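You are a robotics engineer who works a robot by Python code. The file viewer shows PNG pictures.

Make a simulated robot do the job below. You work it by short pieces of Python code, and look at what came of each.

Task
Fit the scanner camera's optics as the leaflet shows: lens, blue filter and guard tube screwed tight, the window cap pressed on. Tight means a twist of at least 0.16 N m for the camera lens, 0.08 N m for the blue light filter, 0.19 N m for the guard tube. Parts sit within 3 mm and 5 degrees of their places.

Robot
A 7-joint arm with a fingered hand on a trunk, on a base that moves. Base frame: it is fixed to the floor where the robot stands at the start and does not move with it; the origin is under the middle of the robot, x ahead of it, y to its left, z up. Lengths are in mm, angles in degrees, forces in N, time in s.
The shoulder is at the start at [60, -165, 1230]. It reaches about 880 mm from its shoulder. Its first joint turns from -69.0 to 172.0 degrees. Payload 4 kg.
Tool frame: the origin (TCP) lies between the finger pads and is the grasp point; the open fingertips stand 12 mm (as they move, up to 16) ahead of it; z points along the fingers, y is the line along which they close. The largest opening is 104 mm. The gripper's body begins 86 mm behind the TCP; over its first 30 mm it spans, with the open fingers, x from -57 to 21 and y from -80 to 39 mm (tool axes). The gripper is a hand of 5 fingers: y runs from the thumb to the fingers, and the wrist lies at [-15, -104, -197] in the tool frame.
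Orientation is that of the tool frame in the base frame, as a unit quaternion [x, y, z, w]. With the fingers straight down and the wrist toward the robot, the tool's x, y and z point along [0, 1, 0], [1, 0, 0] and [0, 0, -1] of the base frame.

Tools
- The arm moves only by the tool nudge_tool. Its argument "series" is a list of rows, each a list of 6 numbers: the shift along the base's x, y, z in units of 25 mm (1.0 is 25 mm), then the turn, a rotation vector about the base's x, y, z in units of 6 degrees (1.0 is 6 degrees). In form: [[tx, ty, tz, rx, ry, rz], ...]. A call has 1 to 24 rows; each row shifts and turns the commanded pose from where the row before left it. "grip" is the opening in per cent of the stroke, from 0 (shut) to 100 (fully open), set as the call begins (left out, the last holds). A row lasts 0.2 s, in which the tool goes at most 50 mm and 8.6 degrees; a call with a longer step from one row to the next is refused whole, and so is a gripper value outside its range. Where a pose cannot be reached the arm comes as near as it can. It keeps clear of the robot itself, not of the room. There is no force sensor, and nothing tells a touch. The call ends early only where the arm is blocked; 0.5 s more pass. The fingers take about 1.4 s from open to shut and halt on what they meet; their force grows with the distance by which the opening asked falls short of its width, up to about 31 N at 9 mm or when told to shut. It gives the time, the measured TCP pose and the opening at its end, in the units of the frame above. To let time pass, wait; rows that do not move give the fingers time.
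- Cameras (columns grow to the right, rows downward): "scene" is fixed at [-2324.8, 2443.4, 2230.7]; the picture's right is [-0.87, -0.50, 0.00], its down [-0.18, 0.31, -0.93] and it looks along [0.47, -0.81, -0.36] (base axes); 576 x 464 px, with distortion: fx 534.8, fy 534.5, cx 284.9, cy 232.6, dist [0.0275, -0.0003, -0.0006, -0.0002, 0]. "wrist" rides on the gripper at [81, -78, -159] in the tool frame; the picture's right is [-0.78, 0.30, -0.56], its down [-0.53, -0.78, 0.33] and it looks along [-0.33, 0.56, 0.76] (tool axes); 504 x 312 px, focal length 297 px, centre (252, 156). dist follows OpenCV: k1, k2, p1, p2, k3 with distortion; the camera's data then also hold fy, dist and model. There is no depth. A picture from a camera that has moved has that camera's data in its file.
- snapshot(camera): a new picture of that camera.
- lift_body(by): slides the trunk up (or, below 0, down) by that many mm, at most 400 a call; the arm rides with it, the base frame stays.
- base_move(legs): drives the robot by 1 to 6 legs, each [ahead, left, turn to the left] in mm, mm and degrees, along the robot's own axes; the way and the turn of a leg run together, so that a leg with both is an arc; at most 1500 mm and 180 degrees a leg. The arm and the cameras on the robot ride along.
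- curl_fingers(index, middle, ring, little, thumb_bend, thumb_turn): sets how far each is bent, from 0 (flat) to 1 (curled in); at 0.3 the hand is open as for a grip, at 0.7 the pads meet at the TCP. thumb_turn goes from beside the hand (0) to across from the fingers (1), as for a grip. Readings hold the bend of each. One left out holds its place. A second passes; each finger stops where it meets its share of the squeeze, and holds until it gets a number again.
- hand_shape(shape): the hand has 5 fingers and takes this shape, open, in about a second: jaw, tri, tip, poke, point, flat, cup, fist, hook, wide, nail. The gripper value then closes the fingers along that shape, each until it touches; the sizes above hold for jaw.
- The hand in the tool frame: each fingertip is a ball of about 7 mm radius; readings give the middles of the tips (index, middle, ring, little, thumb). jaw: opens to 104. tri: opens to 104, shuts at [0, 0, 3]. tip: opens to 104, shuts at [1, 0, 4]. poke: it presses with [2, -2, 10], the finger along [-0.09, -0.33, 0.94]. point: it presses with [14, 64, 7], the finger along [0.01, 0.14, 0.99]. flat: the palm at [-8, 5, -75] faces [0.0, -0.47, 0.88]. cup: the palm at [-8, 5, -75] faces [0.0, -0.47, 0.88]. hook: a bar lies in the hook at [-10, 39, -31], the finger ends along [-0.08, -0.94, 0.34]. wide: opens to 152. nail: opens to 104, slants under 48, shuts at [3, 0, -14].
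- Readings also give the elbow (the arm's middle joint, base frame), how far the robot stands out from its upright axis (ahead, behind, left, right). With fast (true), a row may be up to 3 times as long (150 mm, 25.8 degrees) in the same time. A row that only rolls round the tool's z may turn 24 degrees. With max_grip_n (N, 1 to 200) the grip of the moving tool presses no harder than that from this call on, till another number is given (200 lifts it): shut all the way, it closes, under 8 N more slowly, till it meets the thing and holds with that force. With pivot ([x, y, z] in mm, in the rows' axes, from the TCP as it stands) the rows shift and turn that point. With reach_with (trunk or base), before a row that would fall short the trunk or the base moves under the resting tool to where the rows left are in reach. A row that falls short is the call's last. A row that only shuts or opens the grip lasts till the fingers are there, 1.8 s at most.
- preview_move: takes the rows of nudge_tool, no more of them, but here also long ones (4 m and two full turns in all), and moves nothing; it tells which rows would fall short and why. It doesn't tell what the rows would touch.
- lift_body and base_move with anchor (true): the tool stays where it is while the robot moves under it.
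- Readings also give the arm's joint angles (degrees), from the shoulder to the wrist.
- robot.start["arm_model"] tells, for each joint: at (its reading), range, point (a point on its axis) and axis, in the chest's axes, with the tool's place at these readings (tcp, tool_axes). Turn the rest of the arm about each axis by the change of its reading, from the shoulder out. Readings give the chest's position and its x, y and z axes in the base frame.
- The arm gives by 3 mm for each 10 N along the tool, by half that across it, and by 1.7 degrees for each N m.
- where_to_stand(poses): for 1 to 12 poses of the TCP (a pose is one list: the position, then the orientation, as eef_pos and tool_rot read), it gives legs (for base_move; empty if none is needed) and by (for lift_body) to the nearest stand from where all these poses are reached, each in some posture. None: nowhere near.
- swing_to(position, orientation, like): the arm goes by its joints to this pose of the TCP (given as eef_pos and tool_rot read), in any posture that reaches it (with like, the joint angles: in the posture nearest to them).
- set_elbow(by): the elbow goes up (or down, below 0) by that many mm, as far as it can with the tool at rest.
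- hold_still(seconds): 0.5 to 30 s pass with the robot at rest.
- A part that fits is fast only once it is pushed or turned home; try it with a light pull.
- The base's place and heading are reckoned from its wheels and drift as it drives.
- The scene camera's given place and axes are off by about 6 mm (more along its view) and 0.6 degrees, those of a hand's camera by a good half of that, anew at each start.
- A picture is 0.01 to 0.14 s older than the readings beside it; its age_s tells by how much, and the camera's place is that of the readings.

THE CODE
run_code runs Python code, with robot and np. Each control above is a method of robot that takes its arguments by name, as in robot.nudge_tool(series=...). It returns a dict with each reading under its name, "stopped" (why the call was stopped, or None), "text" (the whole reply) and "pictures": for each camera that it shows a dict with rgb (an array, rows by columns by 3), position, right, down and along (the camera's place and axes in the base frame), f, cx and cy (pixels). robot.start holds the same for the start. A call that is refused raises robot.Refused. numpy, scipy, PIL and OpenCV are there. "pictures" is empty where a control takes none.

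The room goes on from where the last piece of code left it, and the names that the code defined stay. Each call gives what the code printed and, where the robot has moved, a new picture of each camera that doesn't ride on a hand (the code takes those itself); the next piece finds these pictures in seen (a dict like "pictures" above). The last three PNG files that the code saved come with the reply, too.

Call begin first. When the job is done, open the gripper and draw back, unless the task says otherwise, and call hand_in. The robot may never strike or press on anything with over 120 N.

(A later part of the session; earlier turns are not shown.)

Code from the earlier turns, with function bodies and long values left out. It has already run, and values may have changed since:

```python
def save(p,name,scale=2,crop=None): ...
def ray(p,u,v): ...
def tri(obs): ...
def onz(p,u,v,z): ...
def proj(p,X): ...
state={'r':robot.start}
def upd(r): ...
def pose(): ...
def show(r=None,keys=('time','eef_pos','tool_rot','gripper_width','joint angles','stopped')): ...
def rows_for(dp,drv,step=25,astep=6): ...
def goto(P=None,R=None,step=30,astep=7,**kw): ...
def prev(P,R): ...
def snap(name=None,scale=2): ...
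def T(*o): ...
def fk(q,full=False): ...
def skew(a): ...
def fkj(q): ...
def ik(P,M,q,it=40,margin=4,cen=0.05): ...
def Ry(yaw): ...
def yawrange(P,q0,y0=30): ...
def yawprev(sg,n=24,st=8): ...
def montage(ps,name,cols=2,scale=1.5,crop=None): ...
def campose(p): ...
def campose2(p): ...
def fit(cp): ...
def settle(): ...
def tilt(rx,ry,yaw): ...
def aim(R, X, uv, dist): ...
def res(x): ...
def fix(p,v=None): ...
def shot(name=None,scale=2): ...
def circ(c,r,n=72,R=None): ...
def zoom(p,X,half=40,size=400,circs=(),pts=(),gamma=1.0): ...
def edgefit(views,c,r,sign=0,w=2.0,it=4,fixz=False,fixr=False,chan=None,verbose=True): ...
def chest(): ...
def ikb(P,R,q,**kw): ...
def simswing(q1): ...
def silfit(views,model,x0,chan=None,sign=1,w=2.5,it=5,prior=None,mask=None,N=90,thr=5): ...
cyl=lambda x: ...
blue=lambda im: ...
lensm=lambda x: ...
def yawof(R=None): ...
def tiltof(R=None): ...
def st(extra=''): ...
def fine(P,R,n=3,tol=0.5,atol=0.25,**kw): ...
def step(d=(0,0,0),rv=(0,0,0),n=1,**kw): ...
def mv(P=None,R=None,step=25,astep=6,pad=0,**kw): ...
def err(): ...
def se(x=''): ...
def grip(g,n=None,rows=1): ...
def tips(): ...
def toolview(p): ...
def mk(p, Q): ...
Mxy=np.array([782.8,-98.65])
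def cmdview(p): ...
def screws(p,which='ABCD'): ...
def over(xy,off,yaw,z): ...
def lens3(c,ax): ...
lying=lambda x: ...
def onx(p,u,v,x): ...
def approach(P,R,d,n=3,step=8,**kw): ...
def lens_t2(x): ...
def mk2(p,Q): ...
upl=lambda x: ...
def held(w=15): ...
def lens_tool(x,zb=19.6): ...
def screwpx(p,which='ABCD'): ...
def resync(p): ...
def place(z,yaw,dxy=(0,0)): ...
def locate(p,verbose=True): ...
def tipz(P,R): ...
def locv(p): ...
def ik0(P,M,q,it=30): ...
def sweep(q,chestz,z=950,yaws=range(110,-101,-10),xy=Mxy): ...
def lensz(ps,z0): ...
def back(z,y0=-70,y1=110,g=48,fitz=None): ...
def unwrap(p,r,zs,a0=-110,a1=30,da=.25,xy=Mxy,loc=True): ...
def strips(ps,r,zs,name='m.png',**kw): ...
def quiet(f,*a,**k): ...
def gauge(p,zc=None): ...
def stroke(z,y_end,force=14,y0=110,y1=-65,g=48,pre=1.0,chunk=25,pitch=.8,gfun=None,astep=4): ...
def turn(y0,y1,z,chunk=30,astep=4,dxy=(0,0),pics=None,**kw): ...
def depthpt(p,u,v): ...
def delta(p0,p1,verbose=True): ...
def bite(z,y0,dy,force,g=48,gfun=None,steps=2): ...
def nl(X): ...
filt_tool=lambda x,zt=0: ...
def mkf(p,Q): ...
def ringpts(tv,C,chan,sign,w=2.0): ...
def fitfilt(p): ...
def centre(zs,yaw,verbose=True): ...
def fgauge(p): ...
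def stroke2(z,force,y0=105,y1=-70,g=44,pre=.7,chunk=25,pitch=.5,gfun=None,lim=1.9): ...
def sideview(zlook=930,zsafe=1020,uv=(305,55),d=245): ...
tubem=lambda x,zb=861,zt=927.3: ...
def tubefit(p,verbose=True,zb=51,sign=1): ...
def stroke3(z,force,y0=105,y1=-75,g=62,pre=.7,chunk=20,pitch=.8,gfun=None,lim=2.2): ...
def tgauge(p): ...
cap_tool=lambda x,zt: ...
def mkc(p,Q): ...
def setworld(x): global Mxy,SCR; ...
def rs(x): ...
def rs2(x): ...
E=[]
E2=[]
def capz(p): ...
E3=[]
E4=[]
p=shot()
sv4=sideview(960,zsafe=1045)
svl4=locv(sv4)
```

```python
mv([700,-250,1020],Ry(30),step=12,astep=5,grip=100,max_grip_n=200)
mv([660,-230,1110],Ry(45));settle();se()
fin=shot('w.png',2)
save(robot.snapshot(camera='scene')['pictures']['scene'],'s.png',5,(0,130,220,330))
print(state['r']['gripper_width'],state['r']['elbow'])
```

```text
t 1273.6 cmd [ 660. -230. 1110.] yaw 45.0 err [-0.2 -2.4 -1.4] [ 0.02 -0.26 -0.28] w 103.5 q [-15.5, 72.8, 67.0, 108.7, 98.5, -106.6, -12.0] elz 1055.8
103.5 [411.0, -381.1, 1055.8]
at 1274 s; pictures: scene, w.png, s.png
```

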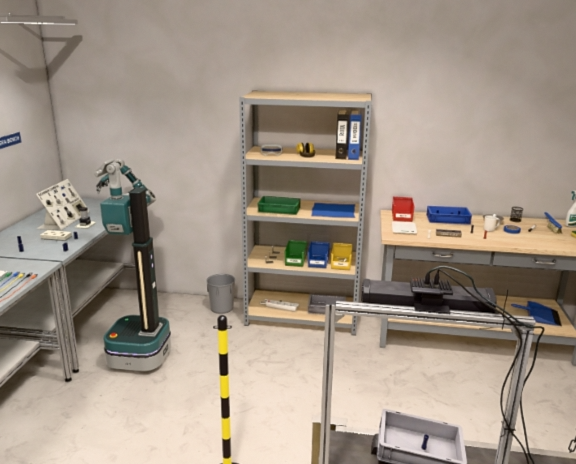

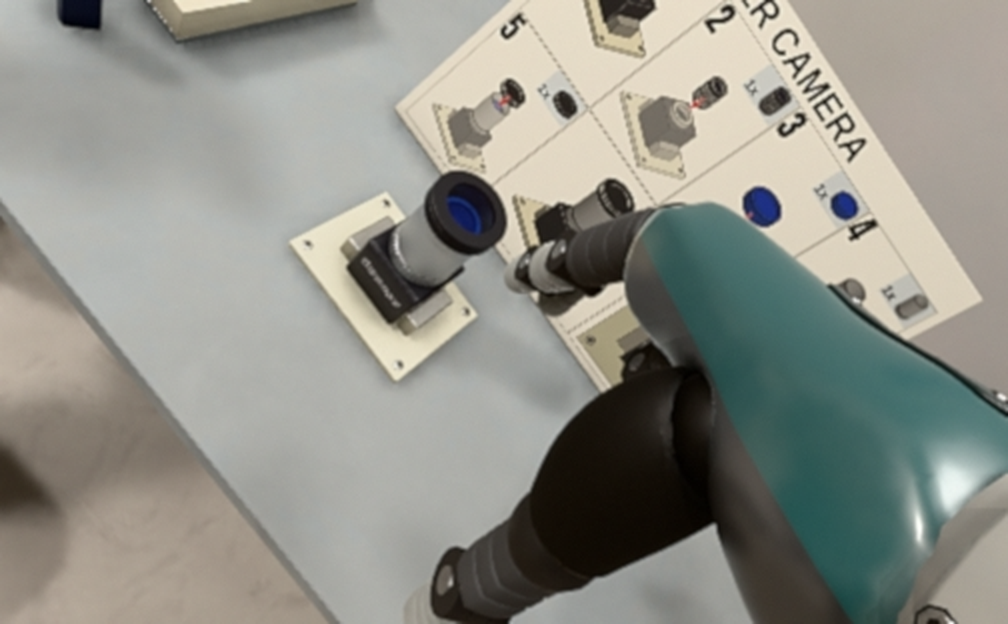

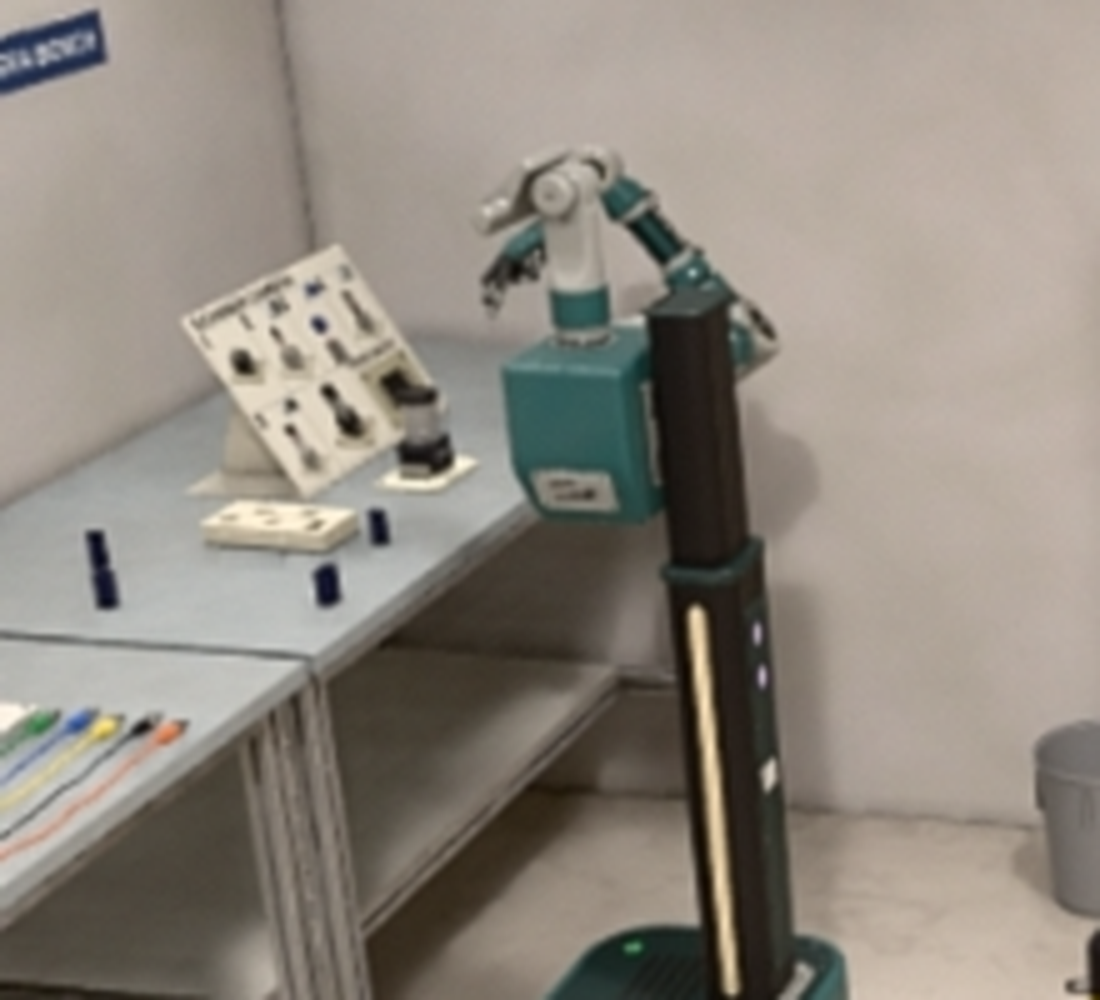

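Request:
hand_in()

```text
Handed in.
```

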